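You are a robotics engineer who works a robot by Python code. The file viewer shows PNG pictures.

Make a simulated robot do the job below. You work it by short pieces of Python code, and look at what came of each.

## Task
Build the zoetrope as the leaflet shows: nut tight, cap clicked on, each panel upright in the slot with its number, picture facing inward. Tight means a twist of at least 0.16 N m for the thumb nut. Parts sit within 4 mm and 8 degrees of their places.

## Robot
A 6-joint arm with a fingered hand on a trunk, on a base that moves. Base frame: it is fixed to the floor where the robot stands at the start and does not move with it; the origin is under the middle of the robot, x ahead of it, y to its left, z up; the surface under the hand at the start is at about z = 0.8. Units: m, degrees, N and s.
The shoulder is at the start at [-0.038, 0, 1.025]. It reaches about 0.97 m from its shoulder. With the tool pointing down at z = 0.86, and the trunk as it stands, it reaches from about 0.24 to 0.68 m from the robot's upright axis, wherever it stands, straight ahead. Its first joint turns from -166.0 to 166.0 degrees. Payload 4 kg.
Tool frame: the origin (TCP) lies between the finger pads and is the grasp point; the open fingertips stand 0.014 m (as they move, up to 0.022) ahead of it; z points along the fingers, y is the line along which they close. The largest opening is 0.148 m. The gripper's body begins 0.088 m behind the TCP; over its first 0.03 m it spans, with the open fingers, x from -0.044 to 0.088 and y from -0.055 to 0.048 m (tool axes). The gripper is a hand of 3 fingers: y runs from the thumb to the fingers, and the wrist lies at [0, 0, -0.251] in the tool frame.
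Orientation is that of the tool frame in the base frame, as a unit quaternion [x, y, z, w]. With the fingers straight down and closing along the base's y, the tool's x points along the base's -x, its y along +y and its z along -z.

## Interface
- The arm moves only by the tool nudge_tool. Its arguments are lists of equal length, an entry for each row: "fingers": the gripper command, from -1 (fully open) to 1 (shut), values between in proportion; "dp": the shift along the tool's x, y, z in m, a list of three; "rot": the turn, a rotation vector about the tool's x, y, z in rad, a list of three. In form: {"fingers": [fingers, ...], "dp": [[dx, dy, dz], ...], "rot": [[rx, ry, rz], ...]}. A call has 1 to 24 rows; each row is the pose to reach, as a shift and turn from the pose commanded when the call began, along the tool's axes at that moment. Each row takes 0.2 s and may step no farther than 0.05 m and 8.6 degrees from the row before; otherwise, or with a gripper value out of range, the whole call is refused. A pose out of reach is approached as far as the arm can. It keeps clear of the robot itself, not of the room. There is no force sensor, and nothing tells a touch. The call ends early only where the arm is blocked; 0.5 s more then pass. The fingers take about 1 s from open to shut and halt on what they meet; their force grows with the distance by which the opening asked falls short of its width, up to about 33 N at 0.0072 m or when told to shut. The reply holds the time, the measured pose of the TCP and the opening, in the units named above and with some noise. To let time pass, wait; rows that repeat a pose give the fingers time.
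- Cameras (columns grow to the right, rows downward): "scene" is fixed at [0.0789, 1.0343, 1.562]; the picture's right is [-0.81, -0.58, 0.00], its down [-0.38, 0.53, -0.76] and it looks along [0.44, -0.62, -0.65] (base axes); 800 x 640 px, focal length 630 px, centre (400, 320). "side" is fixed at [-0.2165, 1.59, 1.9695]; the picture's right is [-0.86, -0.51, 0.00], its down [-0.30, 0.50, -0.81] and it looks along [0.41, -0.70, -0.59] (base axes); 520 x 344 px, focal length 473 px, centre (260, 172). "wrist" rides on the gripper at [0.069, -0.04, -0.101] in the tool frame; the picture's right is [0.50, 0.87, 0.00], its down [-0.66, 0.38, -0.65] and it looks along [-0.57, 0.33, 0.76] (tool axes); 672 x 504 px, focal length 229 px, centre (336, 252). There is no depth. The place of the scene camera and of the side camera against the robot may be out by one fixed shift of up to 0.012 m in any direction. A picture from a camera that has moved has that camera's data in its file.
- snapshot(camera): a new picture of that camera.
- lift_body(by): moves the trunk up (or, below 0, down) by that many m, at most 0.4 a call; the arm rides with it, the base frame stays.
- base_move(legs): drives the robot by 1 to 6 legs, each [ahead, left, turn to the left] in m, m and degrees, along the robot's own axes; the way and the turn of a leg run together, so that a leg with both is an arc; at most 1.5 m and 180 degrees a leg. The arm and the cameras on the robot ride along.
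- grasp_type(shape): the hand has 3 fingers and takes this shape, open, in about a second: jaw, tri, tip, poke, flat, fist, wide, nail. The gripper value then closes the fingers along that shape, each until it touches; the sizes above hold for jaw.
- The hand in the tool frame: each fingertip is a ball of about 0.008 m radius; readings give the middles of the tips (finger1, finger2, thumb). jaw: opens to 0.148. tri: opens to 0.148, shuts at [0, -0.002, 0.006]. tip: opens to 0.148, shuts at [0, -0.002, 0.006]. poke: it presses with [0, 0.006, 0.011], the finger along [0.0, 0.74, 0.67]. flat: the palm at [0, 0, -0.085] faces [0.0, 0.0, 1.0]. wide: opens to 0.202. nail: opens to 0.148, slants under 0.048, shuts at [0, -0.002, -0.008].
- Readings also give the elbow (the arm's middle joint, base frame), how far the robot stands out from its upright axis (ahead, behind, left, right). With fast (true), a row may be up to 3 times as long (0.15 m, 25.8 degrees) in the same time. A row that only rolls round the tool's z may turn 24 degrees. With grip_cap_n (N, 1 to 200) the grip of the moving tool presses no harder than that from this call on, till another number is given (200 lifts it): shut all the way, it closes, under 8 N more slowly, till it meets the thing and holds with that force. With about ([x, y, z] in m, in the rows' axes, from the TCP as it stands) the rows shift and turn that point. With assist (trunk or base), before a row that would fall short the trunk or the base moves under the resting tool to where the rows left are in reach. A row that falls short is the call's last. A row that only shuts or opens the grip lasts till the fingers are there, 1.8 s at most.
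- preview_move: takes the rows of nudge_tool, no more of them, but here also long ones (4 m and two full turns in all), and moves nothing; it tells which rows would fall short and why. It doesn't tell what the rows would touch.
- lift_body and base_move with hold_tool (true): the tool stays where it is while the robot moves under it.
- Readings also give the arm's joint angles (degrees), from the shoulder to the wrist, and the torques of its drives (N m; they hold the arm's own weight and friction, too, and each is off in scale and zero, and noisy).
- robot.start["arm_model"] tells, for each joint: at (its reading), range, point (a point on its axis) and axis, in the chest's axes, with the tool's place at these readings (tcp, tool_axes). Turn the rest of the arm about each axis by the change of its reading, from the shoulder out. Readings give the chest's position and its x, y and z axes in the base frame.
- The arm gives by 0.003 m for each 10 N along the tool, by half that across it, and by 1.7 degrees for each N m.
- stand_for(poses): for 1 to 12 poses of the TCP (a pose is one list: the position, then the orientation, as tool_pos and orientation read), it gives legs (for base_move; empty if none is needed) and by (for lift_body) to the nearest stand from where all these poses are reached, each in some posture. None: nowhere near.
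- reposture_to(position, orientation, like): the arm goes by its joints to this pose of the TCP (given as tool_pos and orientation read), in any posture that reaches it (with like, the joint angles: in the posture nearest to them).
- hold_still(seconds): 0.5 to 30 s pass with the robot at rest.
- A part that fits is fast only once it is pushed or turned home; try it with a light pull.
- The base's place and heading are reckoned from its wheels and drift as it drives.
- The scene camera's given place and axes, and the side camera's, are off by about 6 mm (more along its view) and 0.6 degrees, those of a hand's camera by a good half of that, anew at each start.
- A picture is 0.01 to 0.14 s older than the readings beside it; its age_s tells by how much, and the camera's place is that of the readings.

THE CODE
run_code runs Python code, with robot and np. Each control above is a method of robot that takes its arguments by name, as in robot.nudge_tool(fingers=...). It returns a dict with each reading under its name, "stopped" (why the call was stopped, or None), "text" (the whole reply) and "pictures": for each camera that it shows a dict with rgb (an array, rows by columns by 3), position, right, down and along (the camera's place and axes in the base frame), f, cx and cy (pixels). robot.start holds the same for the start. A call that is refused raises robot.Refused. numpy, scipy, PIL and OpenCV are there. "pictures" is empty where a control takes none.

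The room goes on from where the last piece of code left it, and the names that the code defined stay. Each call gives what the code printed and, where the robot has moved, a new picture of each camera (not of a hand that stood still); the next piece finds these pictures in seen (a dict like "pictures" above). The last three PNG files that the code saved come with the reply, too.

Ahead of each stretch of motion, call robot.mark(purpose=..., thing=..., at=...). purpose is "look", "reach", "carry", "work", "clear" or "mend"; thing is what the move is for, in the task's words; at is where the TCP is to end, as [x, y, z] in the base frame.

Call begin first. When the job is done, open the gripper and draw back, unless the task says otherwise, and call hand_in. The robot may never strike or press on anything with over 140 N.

Request:
begin()

```text
The code runs in /workdir/runs/start0.
t: 0.0
tool_pos: [0.4341, 0.1265, 1.1003]
orientation: [0.001, 1.0, 0.0, 0.0]
width: 0.1477
shape: jaw
fingertips: [[0.0712, 0.0404, 0.0051], [-0.0705, 0.0411, 0.0055], [-0.0001, -0.0813, 0.0062]]
joint angles: [-17.3, 6.0, 0.0, 83.6, -3.3, 80.1, -72.4]
joint torques: [-0.45, -21.69, -0.23, -6.96, -0.03, 0.06, 0.03]
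elbow: [0.1036, 0.0243, 1.3711]
trunk travel left (down, up): [-0.175, 0.142]
robot x, y, heading: [0.0019, -0.0018, -0.3]
stands out: [0.517, 0.313, 0.335, 0.26]
chest position: [-0.068, 0.0007, 1.0311]
chest axes: [[0.9823, 0.0, -0.1875], [0.0, 1.0, 0.0], [0.1875, 0.0, 0.9823]]
at 0 s; pictures: scene, wrist, side
```

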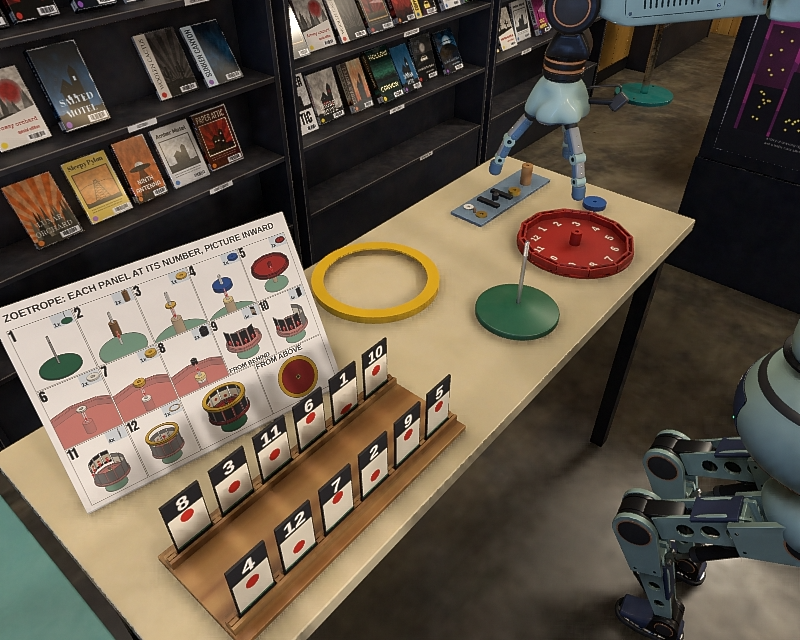

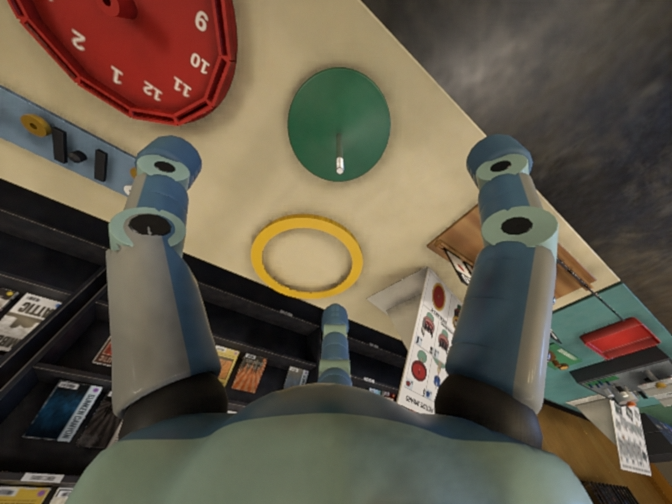

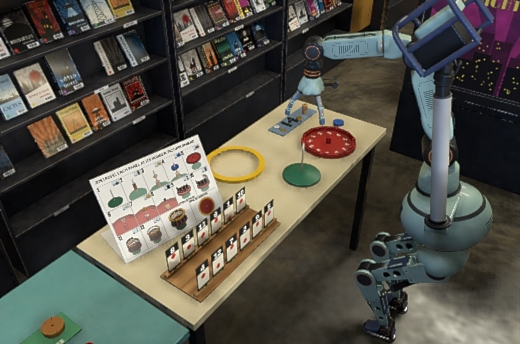

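```python
from PIL import Image
import cv2, json
print(robot.start.keys())
print(robot.start['text'])
print(robot.start['arm_model'])
P=robot.start['pictures']
for k,v in P.items():
    print(k,{a:b for a,b in v.items() if a!='rgb'})
def crop(pic,box,s,name):
    im=Image.fromarray(pic['rgb'] if isinstance(pic,dict) else pic).crop(box)
    im=im.resize((int(im.width*s),int(im.height*s)),Image.LANCZOS); im.save(name); return im
crop(P['scene'],(0,200,350,520),4,'leaf.png')
crop(P['scene'],(430,140,660,350),5,'parts.png')
crop(P['scene'],(140,320,480,640),4,'panels.png')
```

```text
dict_keys(['stopped', 'text', 't', 'tool_pos', 'orientation', 'width', 'shape', 'fingertips', 'joint angles', 'joint torques', 'elbow', 'trunk travel left (down, up)', 'robot x, y, heading', 'stands out', 'chest position', 'chest axes', 'pictures', 'arm_model'])
t: 0.0
tool_pos: [0.4341, 0.1265, 1.1003]
orientation: [0.001, 1.0, 0.0, 0.0]
width: 0.1477
shape: jaw
fingertips: [[0.0712, 0.0404, 0.0051], [-0.0705, 0.0411, 0.0055], [-0.0001, -0.0813, 0.0062]]
joint angles: [-17.3, 6.0, 0.0, 83.6, -3.3, 80.1, -72.4]
joint torques: [-0.45, -21.69, -0.23, -6.96, -0.03, 0.06, 0.03]
elbow: [0.1036, 0.0243, 1.3711]
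trunk travel left (down, up): [-0.175, 0.142]
robot x, y, heading: [0.0019, -0.0018, -0.3]
stands out: [0.517, 0.313, 0.335, 0.26]
chest position: [-0.068, 0.0007, 1.0311]
chest axes: [[0.9823, 0.0, -0.1875], [0.0, 1.0, 0.0], [0.1875, 0.0, 0.9823]]
{'at': [-17.33, 5.99, 0.0, 83.56, -3.26, 80.13, -72.4], 'range': [[-164.0, 164.0], [-84.0, 118.0], [0.0, 0.0], [2.0, 147.0], [-164.0, 164.0], [-115.0, 115.0], [-172.0, 172.0]], 'point': [[0.03, 0.0, -0.1675], [0.03, 0.0, 0.0], [0.0412, 0.0035, 0.1117], [0.1034, 0.0229, 0.3684], [0.2087, 0.0557, 0.4073], [0.433, 0.1257, 0.4092], [0.4461, 0.1257, 0.3404]], 'axis': [[0.0, 0.0, -1.0], [-0.2978, 0.9546, 0.0], [0.0, 0.0, 0.0], [-0.2978, 0.9546, 0.0], [0.9546, 0.2978, 0.008], [-0.2969, 0.9532, -0.0568], [0.1879, 0.0, -0.9822]], 'slides': [False, False, False, False, False, False, False], 'tcp': [0.4801, 0.1257, 0.163], 'tool_axes': [[-0.9822, 0.0, -0.1879], [0.0, 1.0, 0.0], [0.1879, 0.0, -0.9822]]}
scene {'position': array([0.0789, 1.0343, 1.562 ]), 'right': array([-0.8127, -0.5826,  0.    ]), 'down': array([-0.3793,  0.5292, -0.759 ]), 'along': array([ 0.4422, -0.6169, -0.6511]), 'f': 629.5, 'cx': 400.0, 'cy': 320.0, 'age_s': 0.098}
wrist {'position': array([0.3643, 0.0858, 1.2017]), 'right': array([-5.001e-01,  8.659e-01, -2.000e-04]), 'down': array([0.6548, 0.3783, 0.6543]), 'along': array([ 0.5668,  0.3271, -0.7562]), 'f': 228.6, 'cx': 336.0, 'cy': 252.0, 'age_s': 0.023}
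side {'position': array([-0.2165,  1.59  ,  1.9695]), 'right': array([-0.8612, -0.5082,  0.    ]), 'down': array([-0.2975,  0.5041, -0.8108]), 'along': array([ 0.412 , -0.6983, -0.5854]), 'f': 472.6, 'cx': 260.0, 'cy': 172.0, 'age_s': 0.052}
at 0 s; pictures: leaf.png, parts.png, panels.png
```

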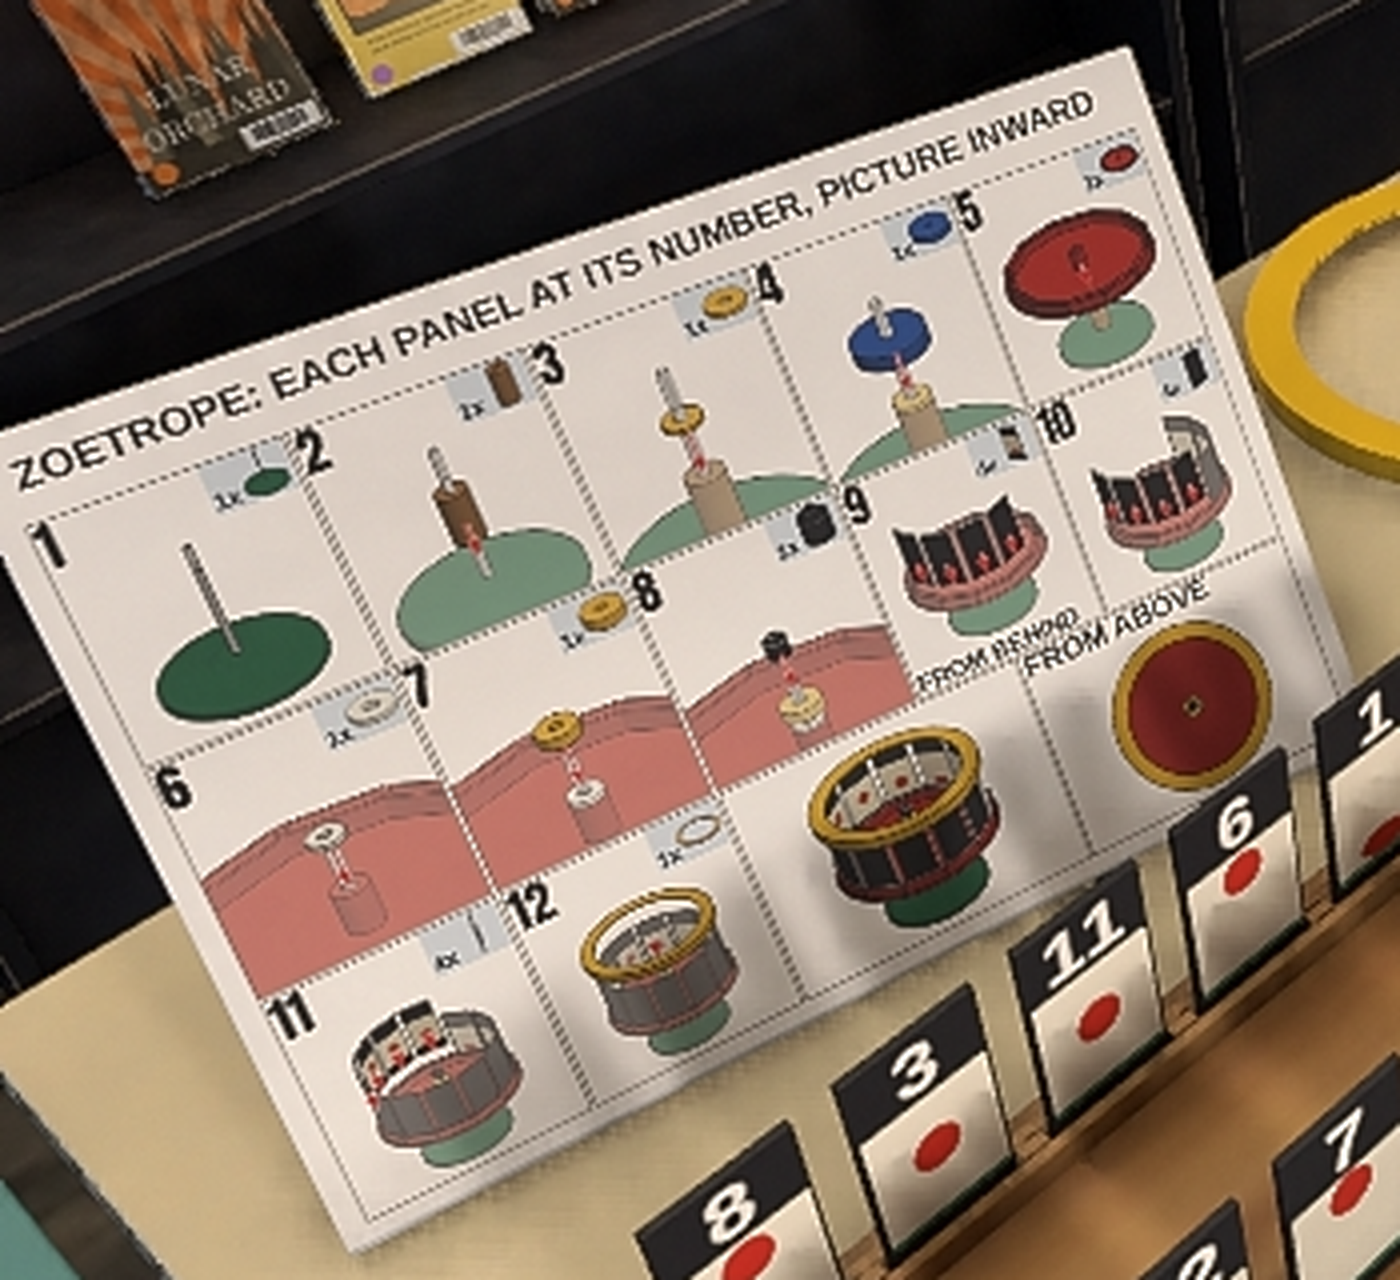

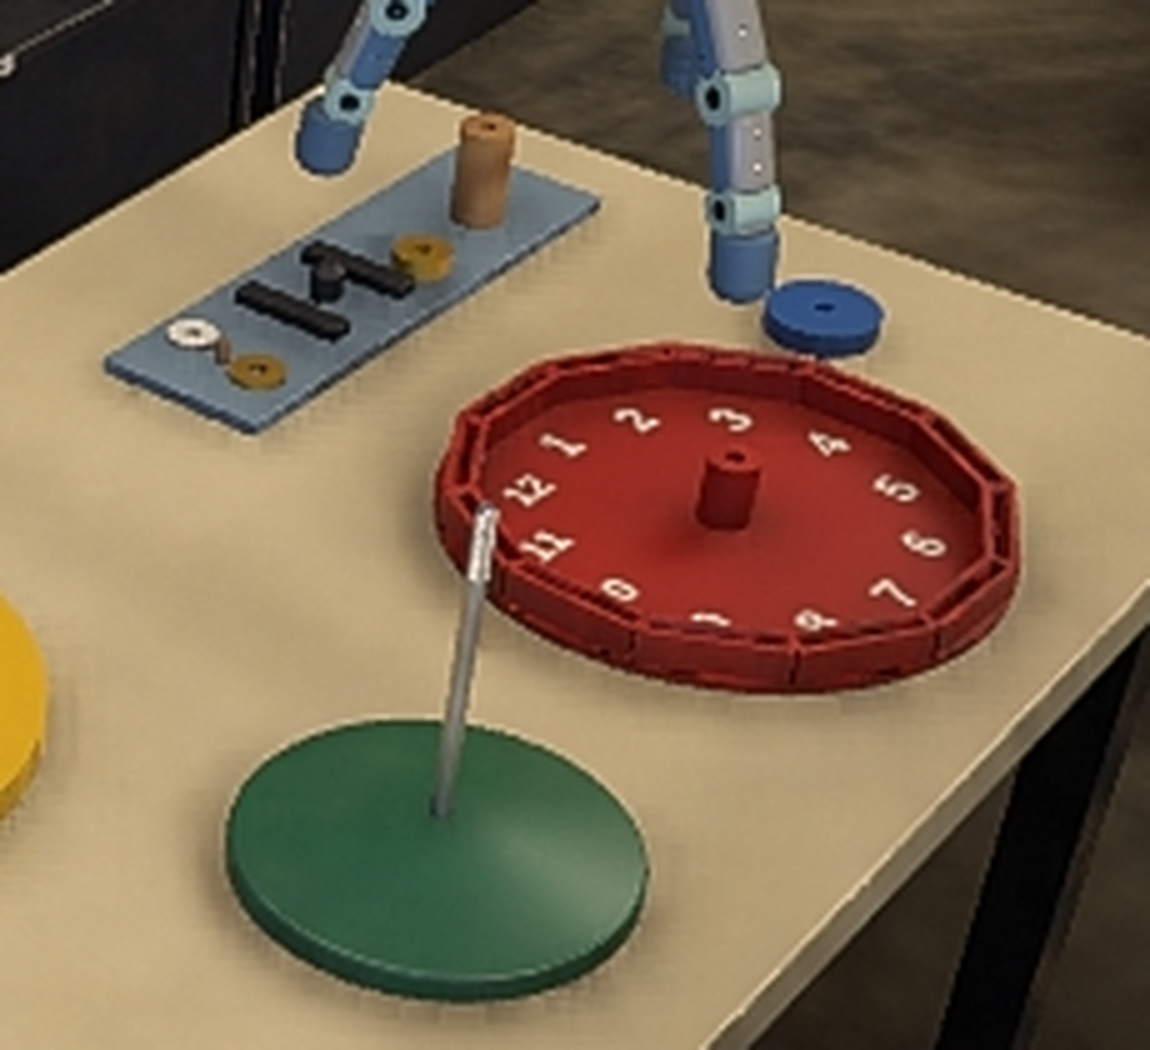

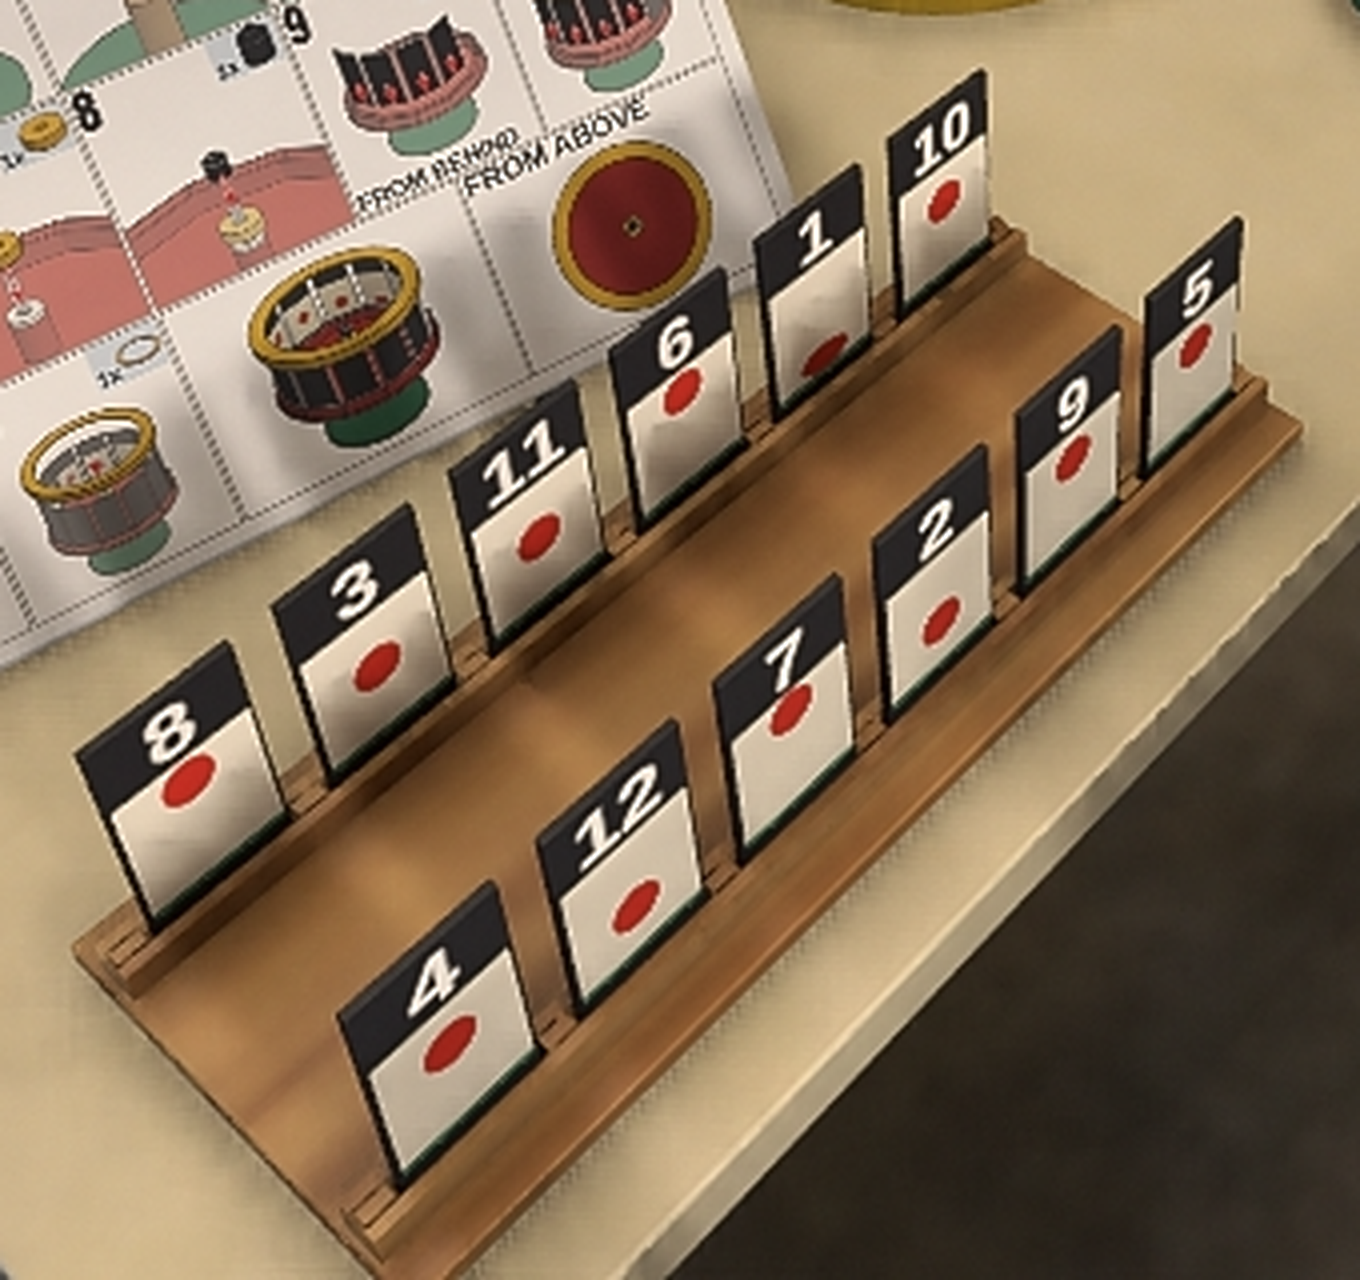

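```python
def avg(cam,n=8):
    acc=None;ps=[]
    for i in range(n):
        r=robot.snapshot(camera=cam); p=r['pictures'][cam]
        acc=p['rgb'].astype(float) if acc is None else acc+p['rgb']
        ps.append(p)
    q=dict(p); q['rgb']=(acc/n).round().astype(np.uint8); q['f32']=acc/n
    for k in ('position','right','down','along'): q[k]=np.mean([x[k] for x in ps],0)
    return q
S0=avg('scene',12); W0=avg('wrist',8); D0=avg('side',12)
r=robot.snapshot(camera='scene'); print(r['text'])
src=np.float32([[-8,311],[282,212],[342,385],[88,513]])
H=cv2.getPerspectiveTransform(src,np.float32([[0,0],[1600,0],[1600,1100],[0,1100]]))
Image.fromarray(cv2.warpPerspective(S0['rgb'],H,(1600,1100),flags=cv2.INTER_LANCZOS4)).save('leaf.png')
crop(S0,(440,150,620,240),9,'parts.png')
crop(W0,(0,0,420,320),3.5,'w.png')
```

```text
taken
at 0 s; pictures: leaf.png, parts.png, w.png
```

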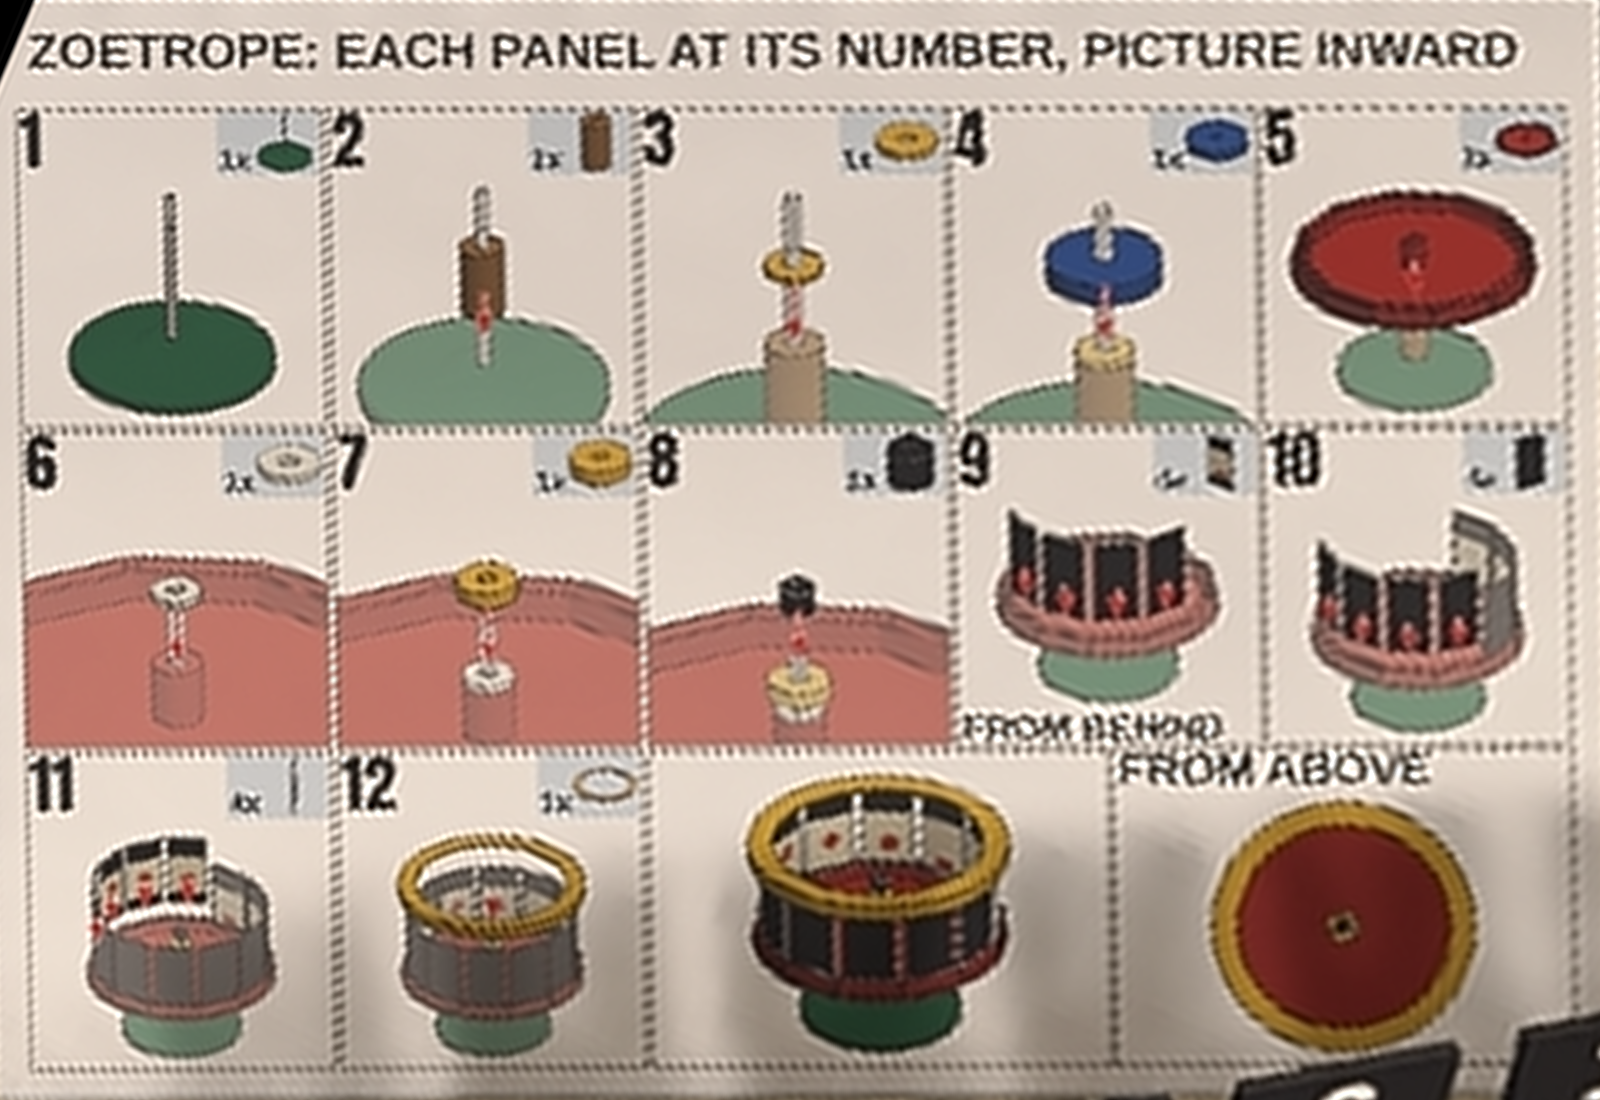

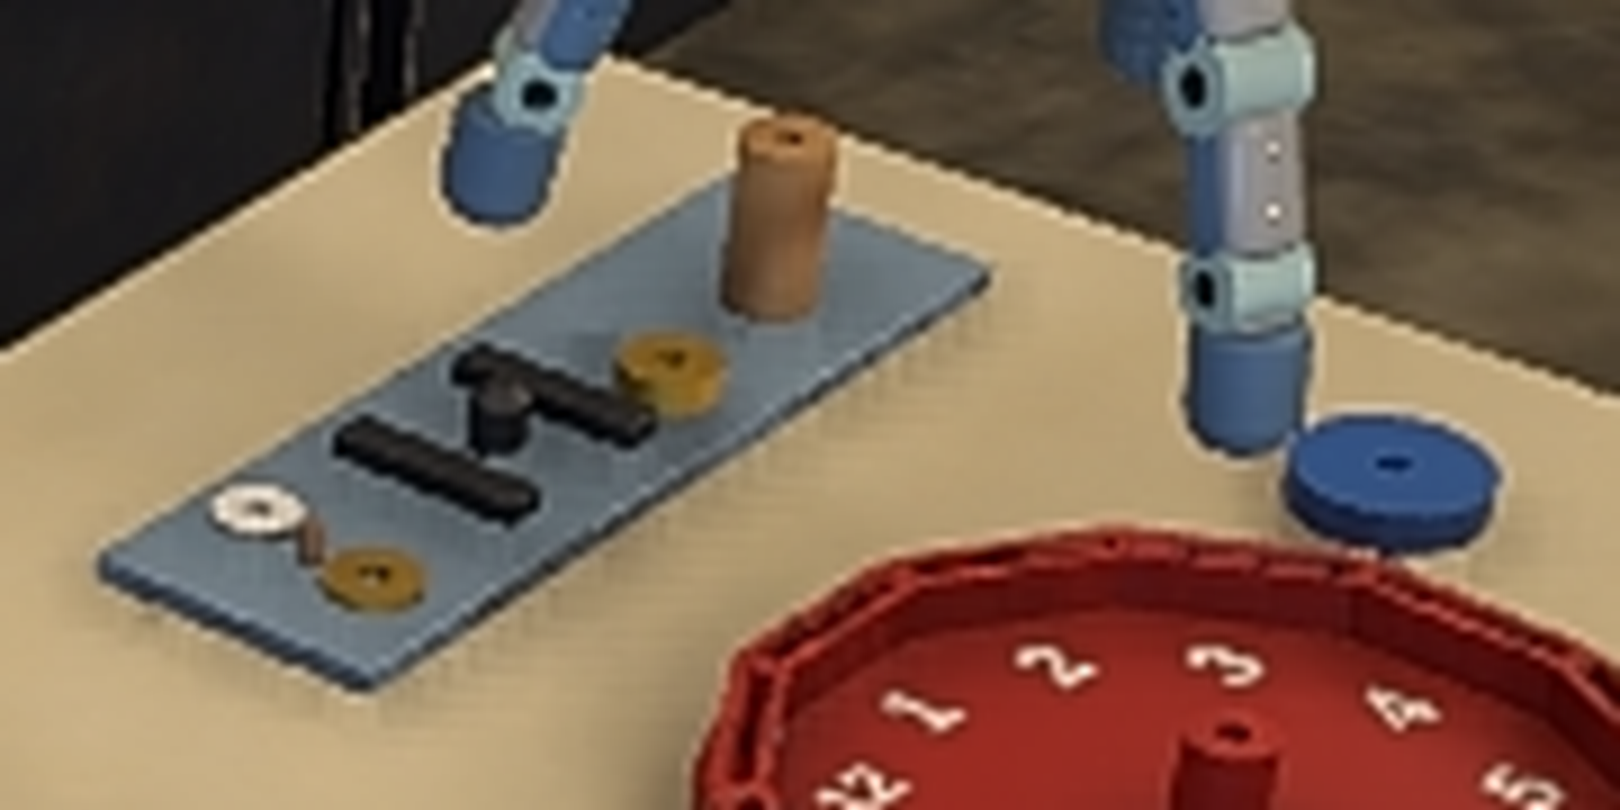

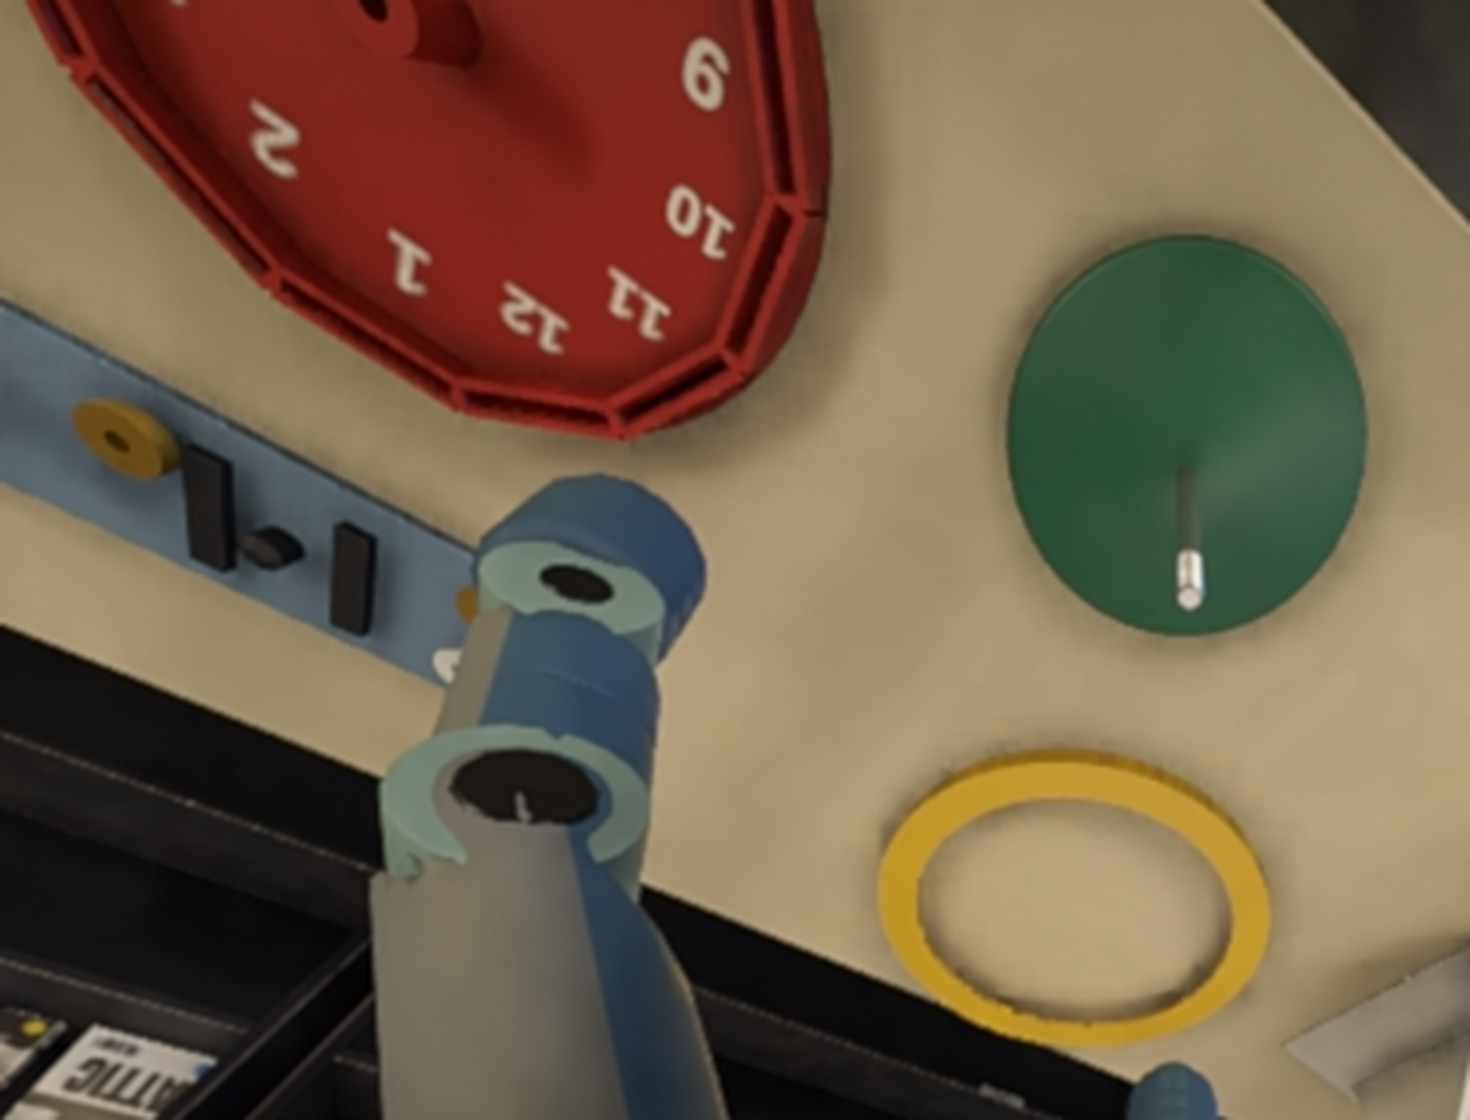

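```python
from scipy.spatial.transform import Rotation as Rot
from scipy.optimize import least_squares
def ray(p,uv):
    d=p['along']+p['right']*(uv[0]-p['cx'])/p['f']+p['down']*(uv[1]-p['cy'])/p['f']
    return d/np.linalg.norm(d)
def onz(p,uv,z):
    d=ray(p,uv); return p['position']+d*(z-p['position'][2])/d[2]
def proj(p,X):
    X=np.asarray(X,float); v=X-p['position']
    z=v@p['along']
    return np.stack([p['cx']+p['f']*(v@p['right'])/z,p['cy']+p['f']*(v@p['down'])/z],-1)
def tri(obs):
    A=np.zeros((3,3));b=np.zeros(3)
    for p,uv in obs:
        d=ray(p,uv);M=np.eye(3)-np.outer(d,d);A+=M;b+=M@p['position']
    X=np.linalg.solve(A,b)
    return X,[np.round(proj(p,X)-uv,1) for p,uv in obs]
np.set_printoptions(precision=4,suppress=True,linewidth=150)
def sp(x,y): return (430+x/5,140+y/5)
def wp(x,y): return (x/3.5,y/3.5)
print('shaft tip',tri([(S0,sp(487,510)),(W0,wp(1189,598))]))
print('shaft foot',tri([(S0,sp(442,812)),(W0,wp(1187,468))]))
print('hub top',tri([(S0,sp(735,458)),(W0,wp(373,8))]))
print('nut',tri([(S0,sp(423,249)),(W0,wp(116,439))]))
print('cap',tri([(S0,sp(330,270)),(W0,wp(260,548))]))
for n,uv,z in [('white',sp(194,332),.81),('brass',sp(258,370),.81),('spacer',sp(488,128),.85),('blue',sp(824,308),.81),('ring',(375,279),.81),('p4',(140+418/4,320+950/4),.88),('p5',(140+1193/4,320+257/4),.88),('p8',(140+152/4,320+697/4),.88),('p10',(140+937/4,320+103/4),.88)]:
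    print(n,onz(S0,uv,z))
import inspect
print([a for a in dir(robot) if not a.startswith('_')])
crop(D0,(60,80,400,320),4.5,'side.png')
```

```text
shaft tip (array([0.4461, 0.1396, 0.9403]), [array([-2.1, -1.3]), array([ 1.3, -3.7])])
shaft foot (array([0.4435, 0.1379, 0.8004]), [array([-0.9, -0.4]), array([ 0.3, -1.2])])
hub top (array([ 0.4621, -0.1853,  0.7851]), [array([-1. , -0.3]), array([-0.6, -2.6])])
nut (array([ 0.6843, -0.3024,  0.7743]), [array([-2.1, -2.8]), array([ 2.5, -4.8])])
cap (array([ 0.7065, -0.2449,  0.7814]), [array([-2. , -2.9]), array([ 2.7, -4.3])])
white [ 0.6959 -0.1008  0.81  ]
brass [ 0.6548 -0.0888  0.81  ]
spacer [ 0.6463 -0.29    0.85  ]
blue [ 0.4666 -0.2922  0.81  ]
ring [0.7028 0.2491 0.81  ]
p4 [0.4425 0.8355 0.88  ]
p5 [0.4104 0.4743 0.88  ]
p8 [0.5729 0.8245 0.88  ]
p10 [0.5387 0.463  0.88  ]
['Refused', 'start']
at 0 s; pictures: side.png
```

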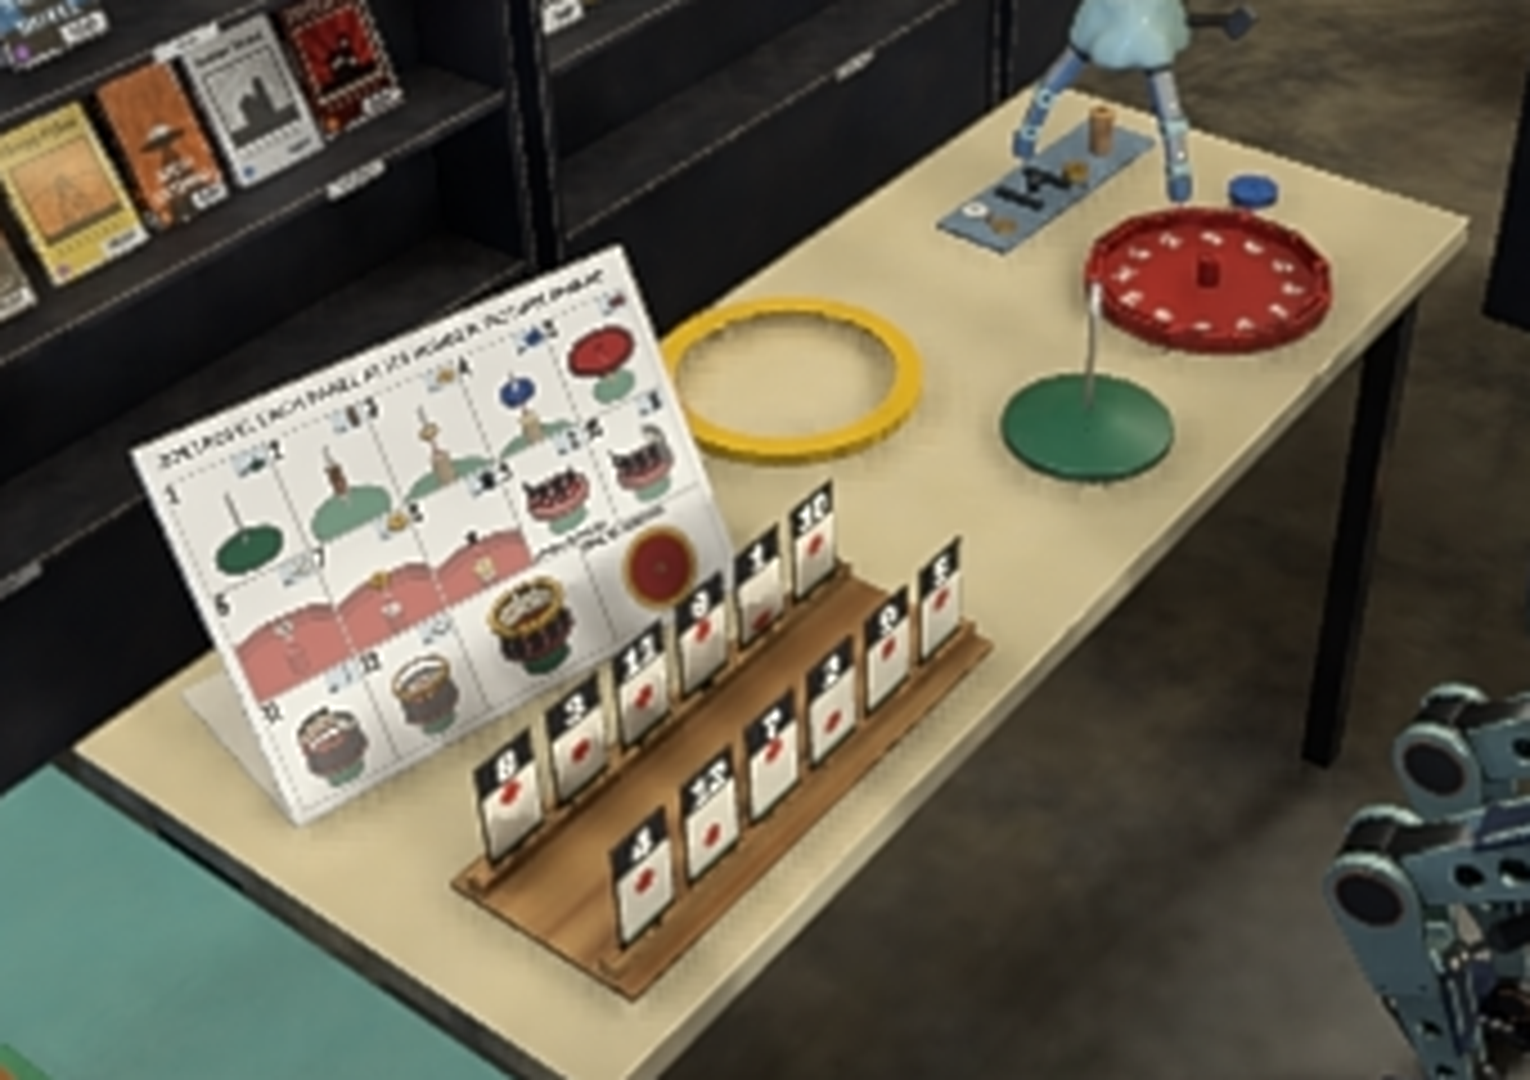

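```python
L=[robot.snapshot(camera='wrist') for i in range(10)]
print(L[0].keys(), L[0]['text'])
for k in ('position','right','along'):
    a=np.array([l['pictures']['wrist'][k] for l in L]); print(k,a.mean(0),a.std(0))
print(np.array([l['pictures']['wrist']['position'] for l in L]))
def Rdown(yaw):
    # tool z down; yaw=0 is the start orientation, yaw counted about base z
    return Rot.from_euler('z',yaw,degrees=True)*Rot.from_quat([0,1,0,0])
def pose(p,yaw=0): return [float(x) for x in p]+[float(x) for x in Rdown(yaw).as_quat()]
small=[pose([0.445,0.139,1.0]),pose([0.445,0.139,0.84]),pose([0.68,-0.34,0.82]),pose([0.68,-0.34,0.95]),pose([0.72,-0.13,0.80]),pose([0.47,-0.32,0.80])]
print(robot.stand_for(poses=small)['text'])
pan=[pose([0.31,0.139,1.05]),pose([0.56,0.139,1.05]),pose([0.445,0.02,1.05]),pose([0.445,0.02,0.95]),pose([0.58,0.83,0.87]),pose([0.58,0.83,1.0]),pose([0.44,0.84,0.87])]
print(robot.stand_for(poses=pan)['text'])
print(robot.stand_for(poses=[pose([0.71,0.25,0.80]),pose([0.445,0.139,1.05])])['text'])
```

```text
dict_keys(['stopped', 'text', 'taken', 'pictures']) taken
position [0.3643 0.0858 1.2017] [0. 0. 0.]
right [-0.5001  0.8659 -0.0002] [0. 0. 0.]
along [ 0.5668  0.3271 -0.7562] [0. 0. 0.]
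[[0.3643 0.0858 1.2017]
 [0.3643 0.0858 1.2017]
 [0.3643 0.0858 1.2017]
 [0.3643 0.0858 1.2017]
 [0.3643 0.0858 1.2017]
 [0.3643 0.0858 1.2017]
 [0.3643 0.0858 1.2017]
 [0.3643 0.0858 1.2017]
 [0.3643 0.0858 1.2017]
 [0.3643 0.0858 1.2017]]
legs: [[0.225, -0.075, 0.0]]
by: 0.0
legs: [[0.225, 0.45, 0.0]]
by: 0.0
legs: [[0.225, 0.0, 0.0]]
by: 0.0
at 0 s; pictures: scene, wrist, side
```

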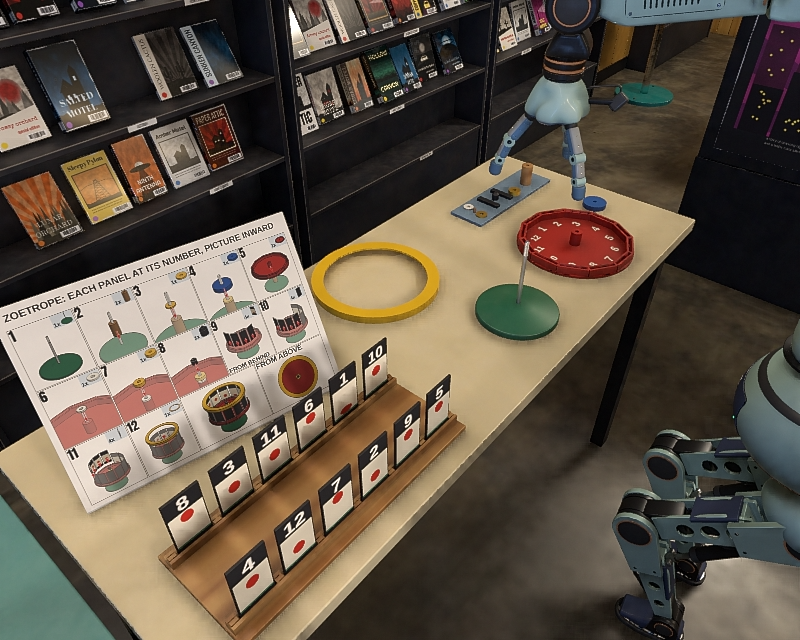

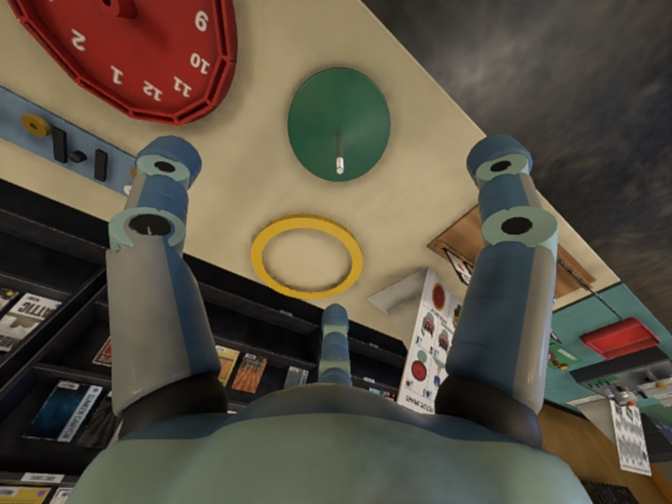

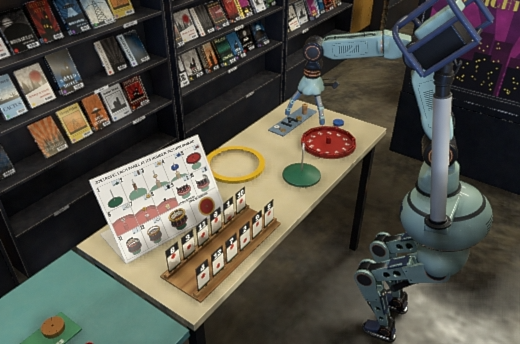

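```python
for uv in [(694,221),(500,416),(300,612),(507,156),(3,452)]:
    print(uv,onz(S0,uv,0.79))
print('leg foot',onz(S0,(598,443),0.0), tri([(S0,(598,443)),(D0,(60+1318/4.5,80+765/4.5))]))
print('knee R',tri([(S0,(668,463)),(D0,(378,250))]))
print('knee L',tri([(S0,(640,527)),(D0,(363,278))]))
crop(D0,(330,0,520,344),4,'side.png')
crop(S0,(560,260,800,640),3,'sc.png')
def rows_from(Tc,Ts):
    p0,R0=Tc
    return [list(map(float,R0.inv().apply(np.array(p)-p0))) for p,R in Ts],[list(map(float,(R0.inv()*R).as_rotvec())) for p,R in Ts]
T0=(np.array(robot.start['tool_pos']),Rdown(0))
for b in [(0.1,-0.1)]:
  for tgt in [(0.68,-0.34,0.82),(0.68,-0.34,1.0),(0.72,-0.13,0.80),(0.445,0.139,1.05),(0.46,-0.16,0.81)]:
    p=np.array(tgt)-[b[0],b[1],0]
    dp,rot=rows_from(T0,[(p,Rdown(0))])
    print(tgt,robot.preview_move(fingers=[-1],dp=dp,rot=rot)['text'])
```

```text
(694, 221) [ 0.2564 -0.3772  0.79  ]
(500, 416) [0.3359 0.4013 0.79  ]
(300, 612) [0.3832 0.8197 0.79  ]
(507, 156) [ 0.7649 -0.4196  0.79  ]
(3, 452) [0.9128 0.9023 0.79  ]
leg foot [ 0.2987 -0.3271  0.    ] (array([ 0.2681, -0.1751,  0.1846]), [array([ 2.8, -1.3]), array([-1.4,  0.8])])
knee R (array([0.0916, 0.0479, 0.4731]), [array([ 0.5, -0.4]), array([-0.2,  0.2])])
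knee L (array([0.0889, 0.2362, 0.4789]), [array([-0.8,  0.3]), array([ 0.3, -0.2])])
(0.68, -0.34, 0.82) every row is in reach
fingertips at the last pose, as now bent (base frame): [[0.509, -0.2, 0.814], [0.651, -0.2, 0.814], [0.58, -0.323, 0.814]]
(0.68, -0.34, 1.0) every row is in reach
fingertips at the last pose, as now bent (base frame): [[0.509, -0.2, 0.994], [0.651, -0.2, 0.994], [0.58, -0.323, 0.994]]
(0.72, -0.13, 0.8) every row is in reach
fingertips at the last pose, as now bent (base frame): [[0.549, 0.01, 0.794], [0.691, 0.01, 0.794], [0.62, -0.113, 0.794]]
(0.445, 0.139, 1.05) every row is in reach
fingertips at the last pose, as now bent (base frame): [[0.274, 0.279, 1.044], [0.416, 0.279, 1.044], [0.345, 0.156, 1.044]]
(0.46, -0.16, 0.81) every row is in reach
fingertips at the last pose, as now bent (base frame): [[0.289, -0.02, 0.804], [0.431, -0.02, 0.804], [0.36, -0.143, 0.804]]
at 0 s; pictures: scene, wrist, side, side.png, sc.png
```

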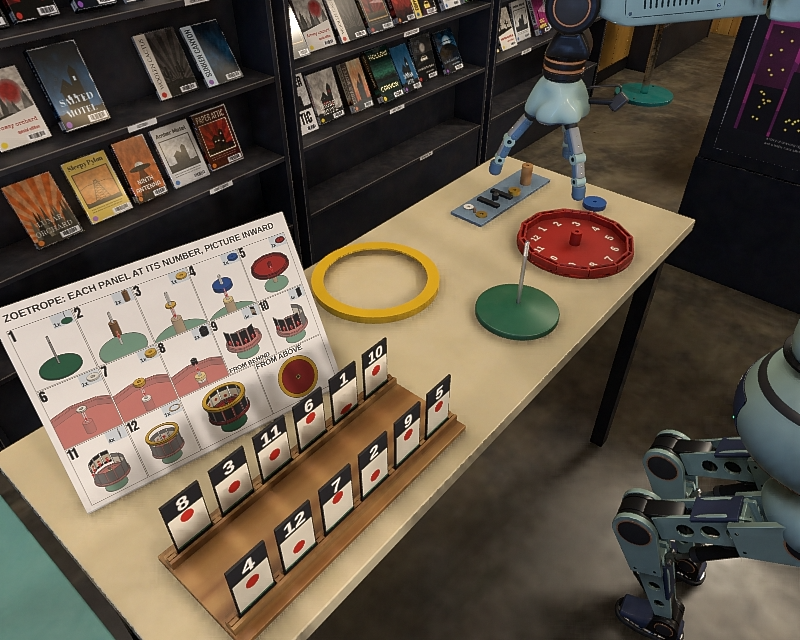

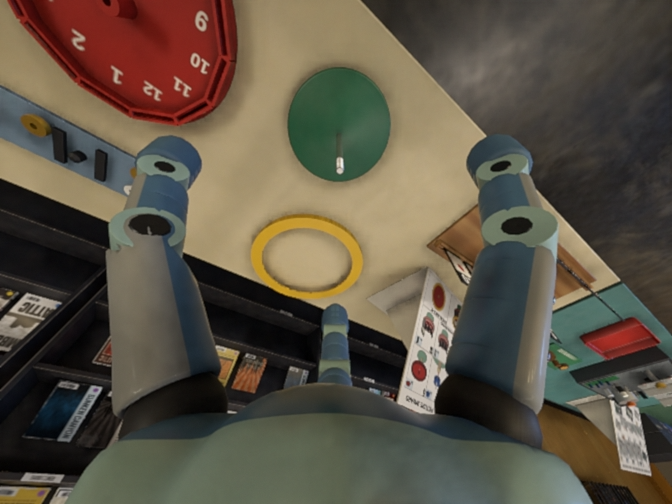

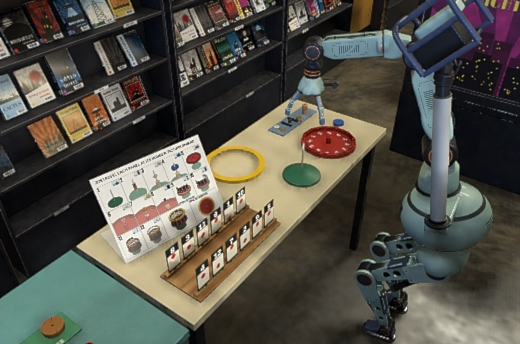

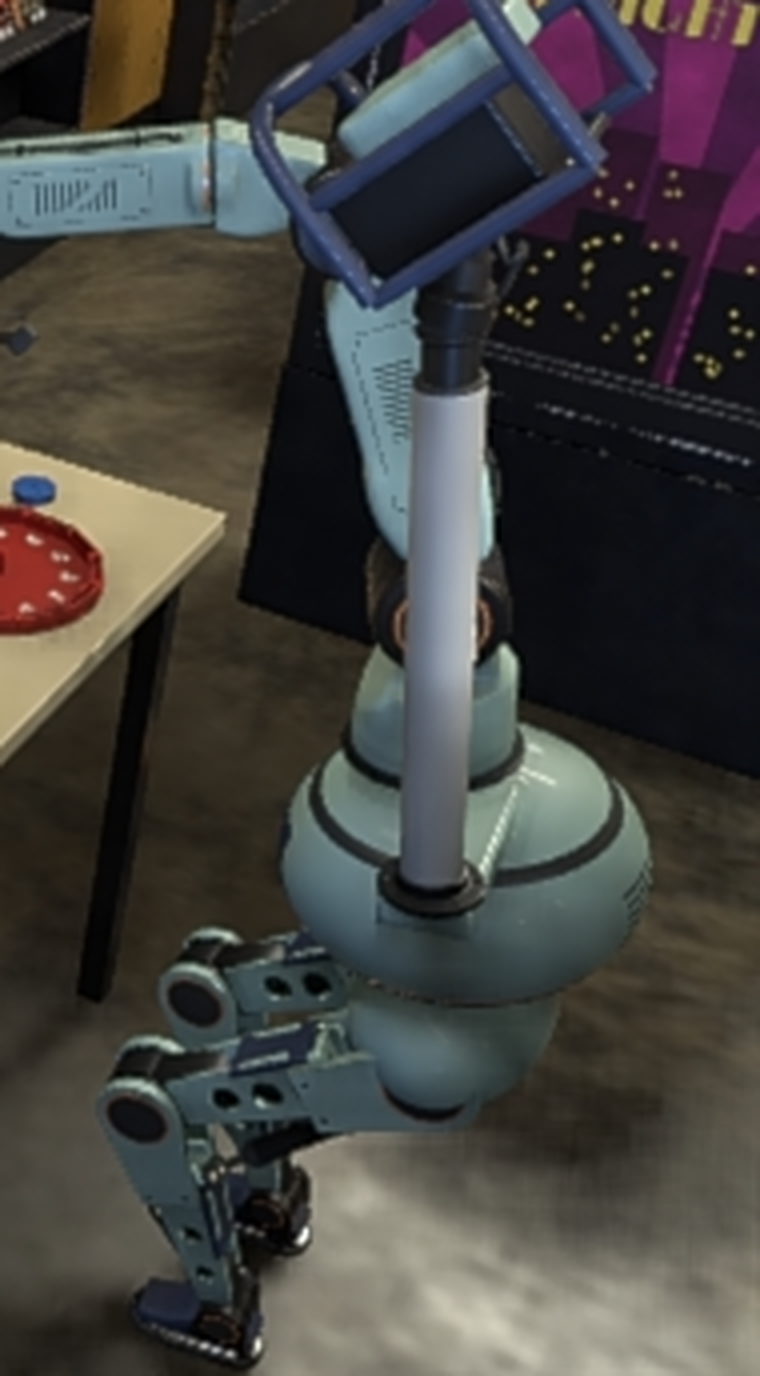

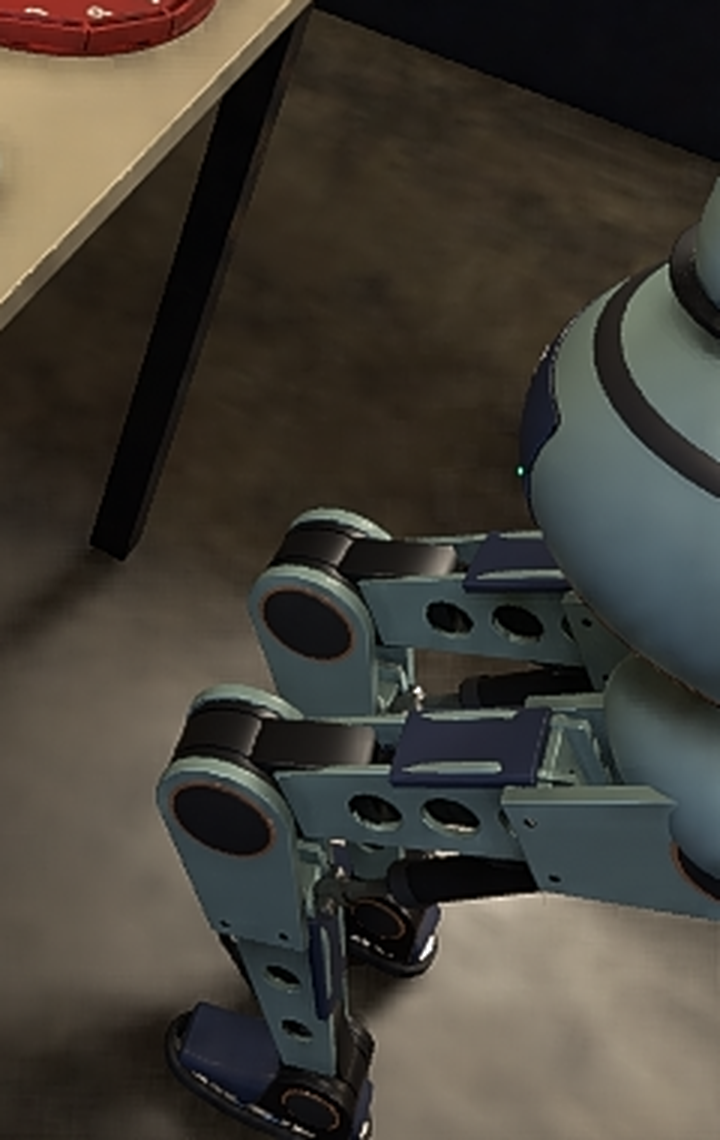

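```python
robot.mark(purpose='reach',thing='spacer',at=[0.534,0.027,1.10])
r=robot.base_move(legs=[[0.10,-0.10,0]])
print(r['text'])
W1=avg('wrist',6); S1=avg('scene',8)
print({a:b for a,b in W1.items() if a not in('rgb','f32')})
crop(W1,(0,0,672,340),2.4,'w.png')
```

```text
t: 1.8
tool_pos: [0.534, 0.0271, 1.1001]
orientation: [0.0, 1.0, 0.0, 0.0]
width: 0.1477
shape: jaw
fingertips: [[0.0712, 0.0404, 0.0051], [-0.0705, 0.0411, 0.0055], [-0.0001, -0.0813, 0.0062]]
joint angles: [-17.3, 6.0, 0.0, 83.6, -3.3, 80.1, -72.4]
joint torques: [-0.76, -21.06, 0.32, -7.11, 0.03, 0.11, -0.16]
elbow: [0.1993, -0.075, 1.3737]
trunk travel left (down, up): [-0.175, 0.142]
robot x, y, heading: [0.0982, -0.0991, 0.3]
stands out: [0.517, 0.313, 0.335, 0.26]
chest position: [0.0312, -0.1007, 1.03]
chest axes: [[0.9822, 0.0015, -0.1877], [-0.0014, 1.0, 0.0002], [0.1877, 0.0001, 0.9822]]
{'position': array([ 0.4647, -0.0137,  1.2012]), 'right': array([-0.5016,  0.865 , -0.0017]), 'down': array([0.6538, 0.3804, 0.6541]), 'along': array([ 0.5665,  0.3271, -0.7564]), 'f': 228.6, 'cx': 336.0, 'cy': 252.0, 'age_s': 0.038}
at 2 s; pictures: scene, wrist, side, w.png
```

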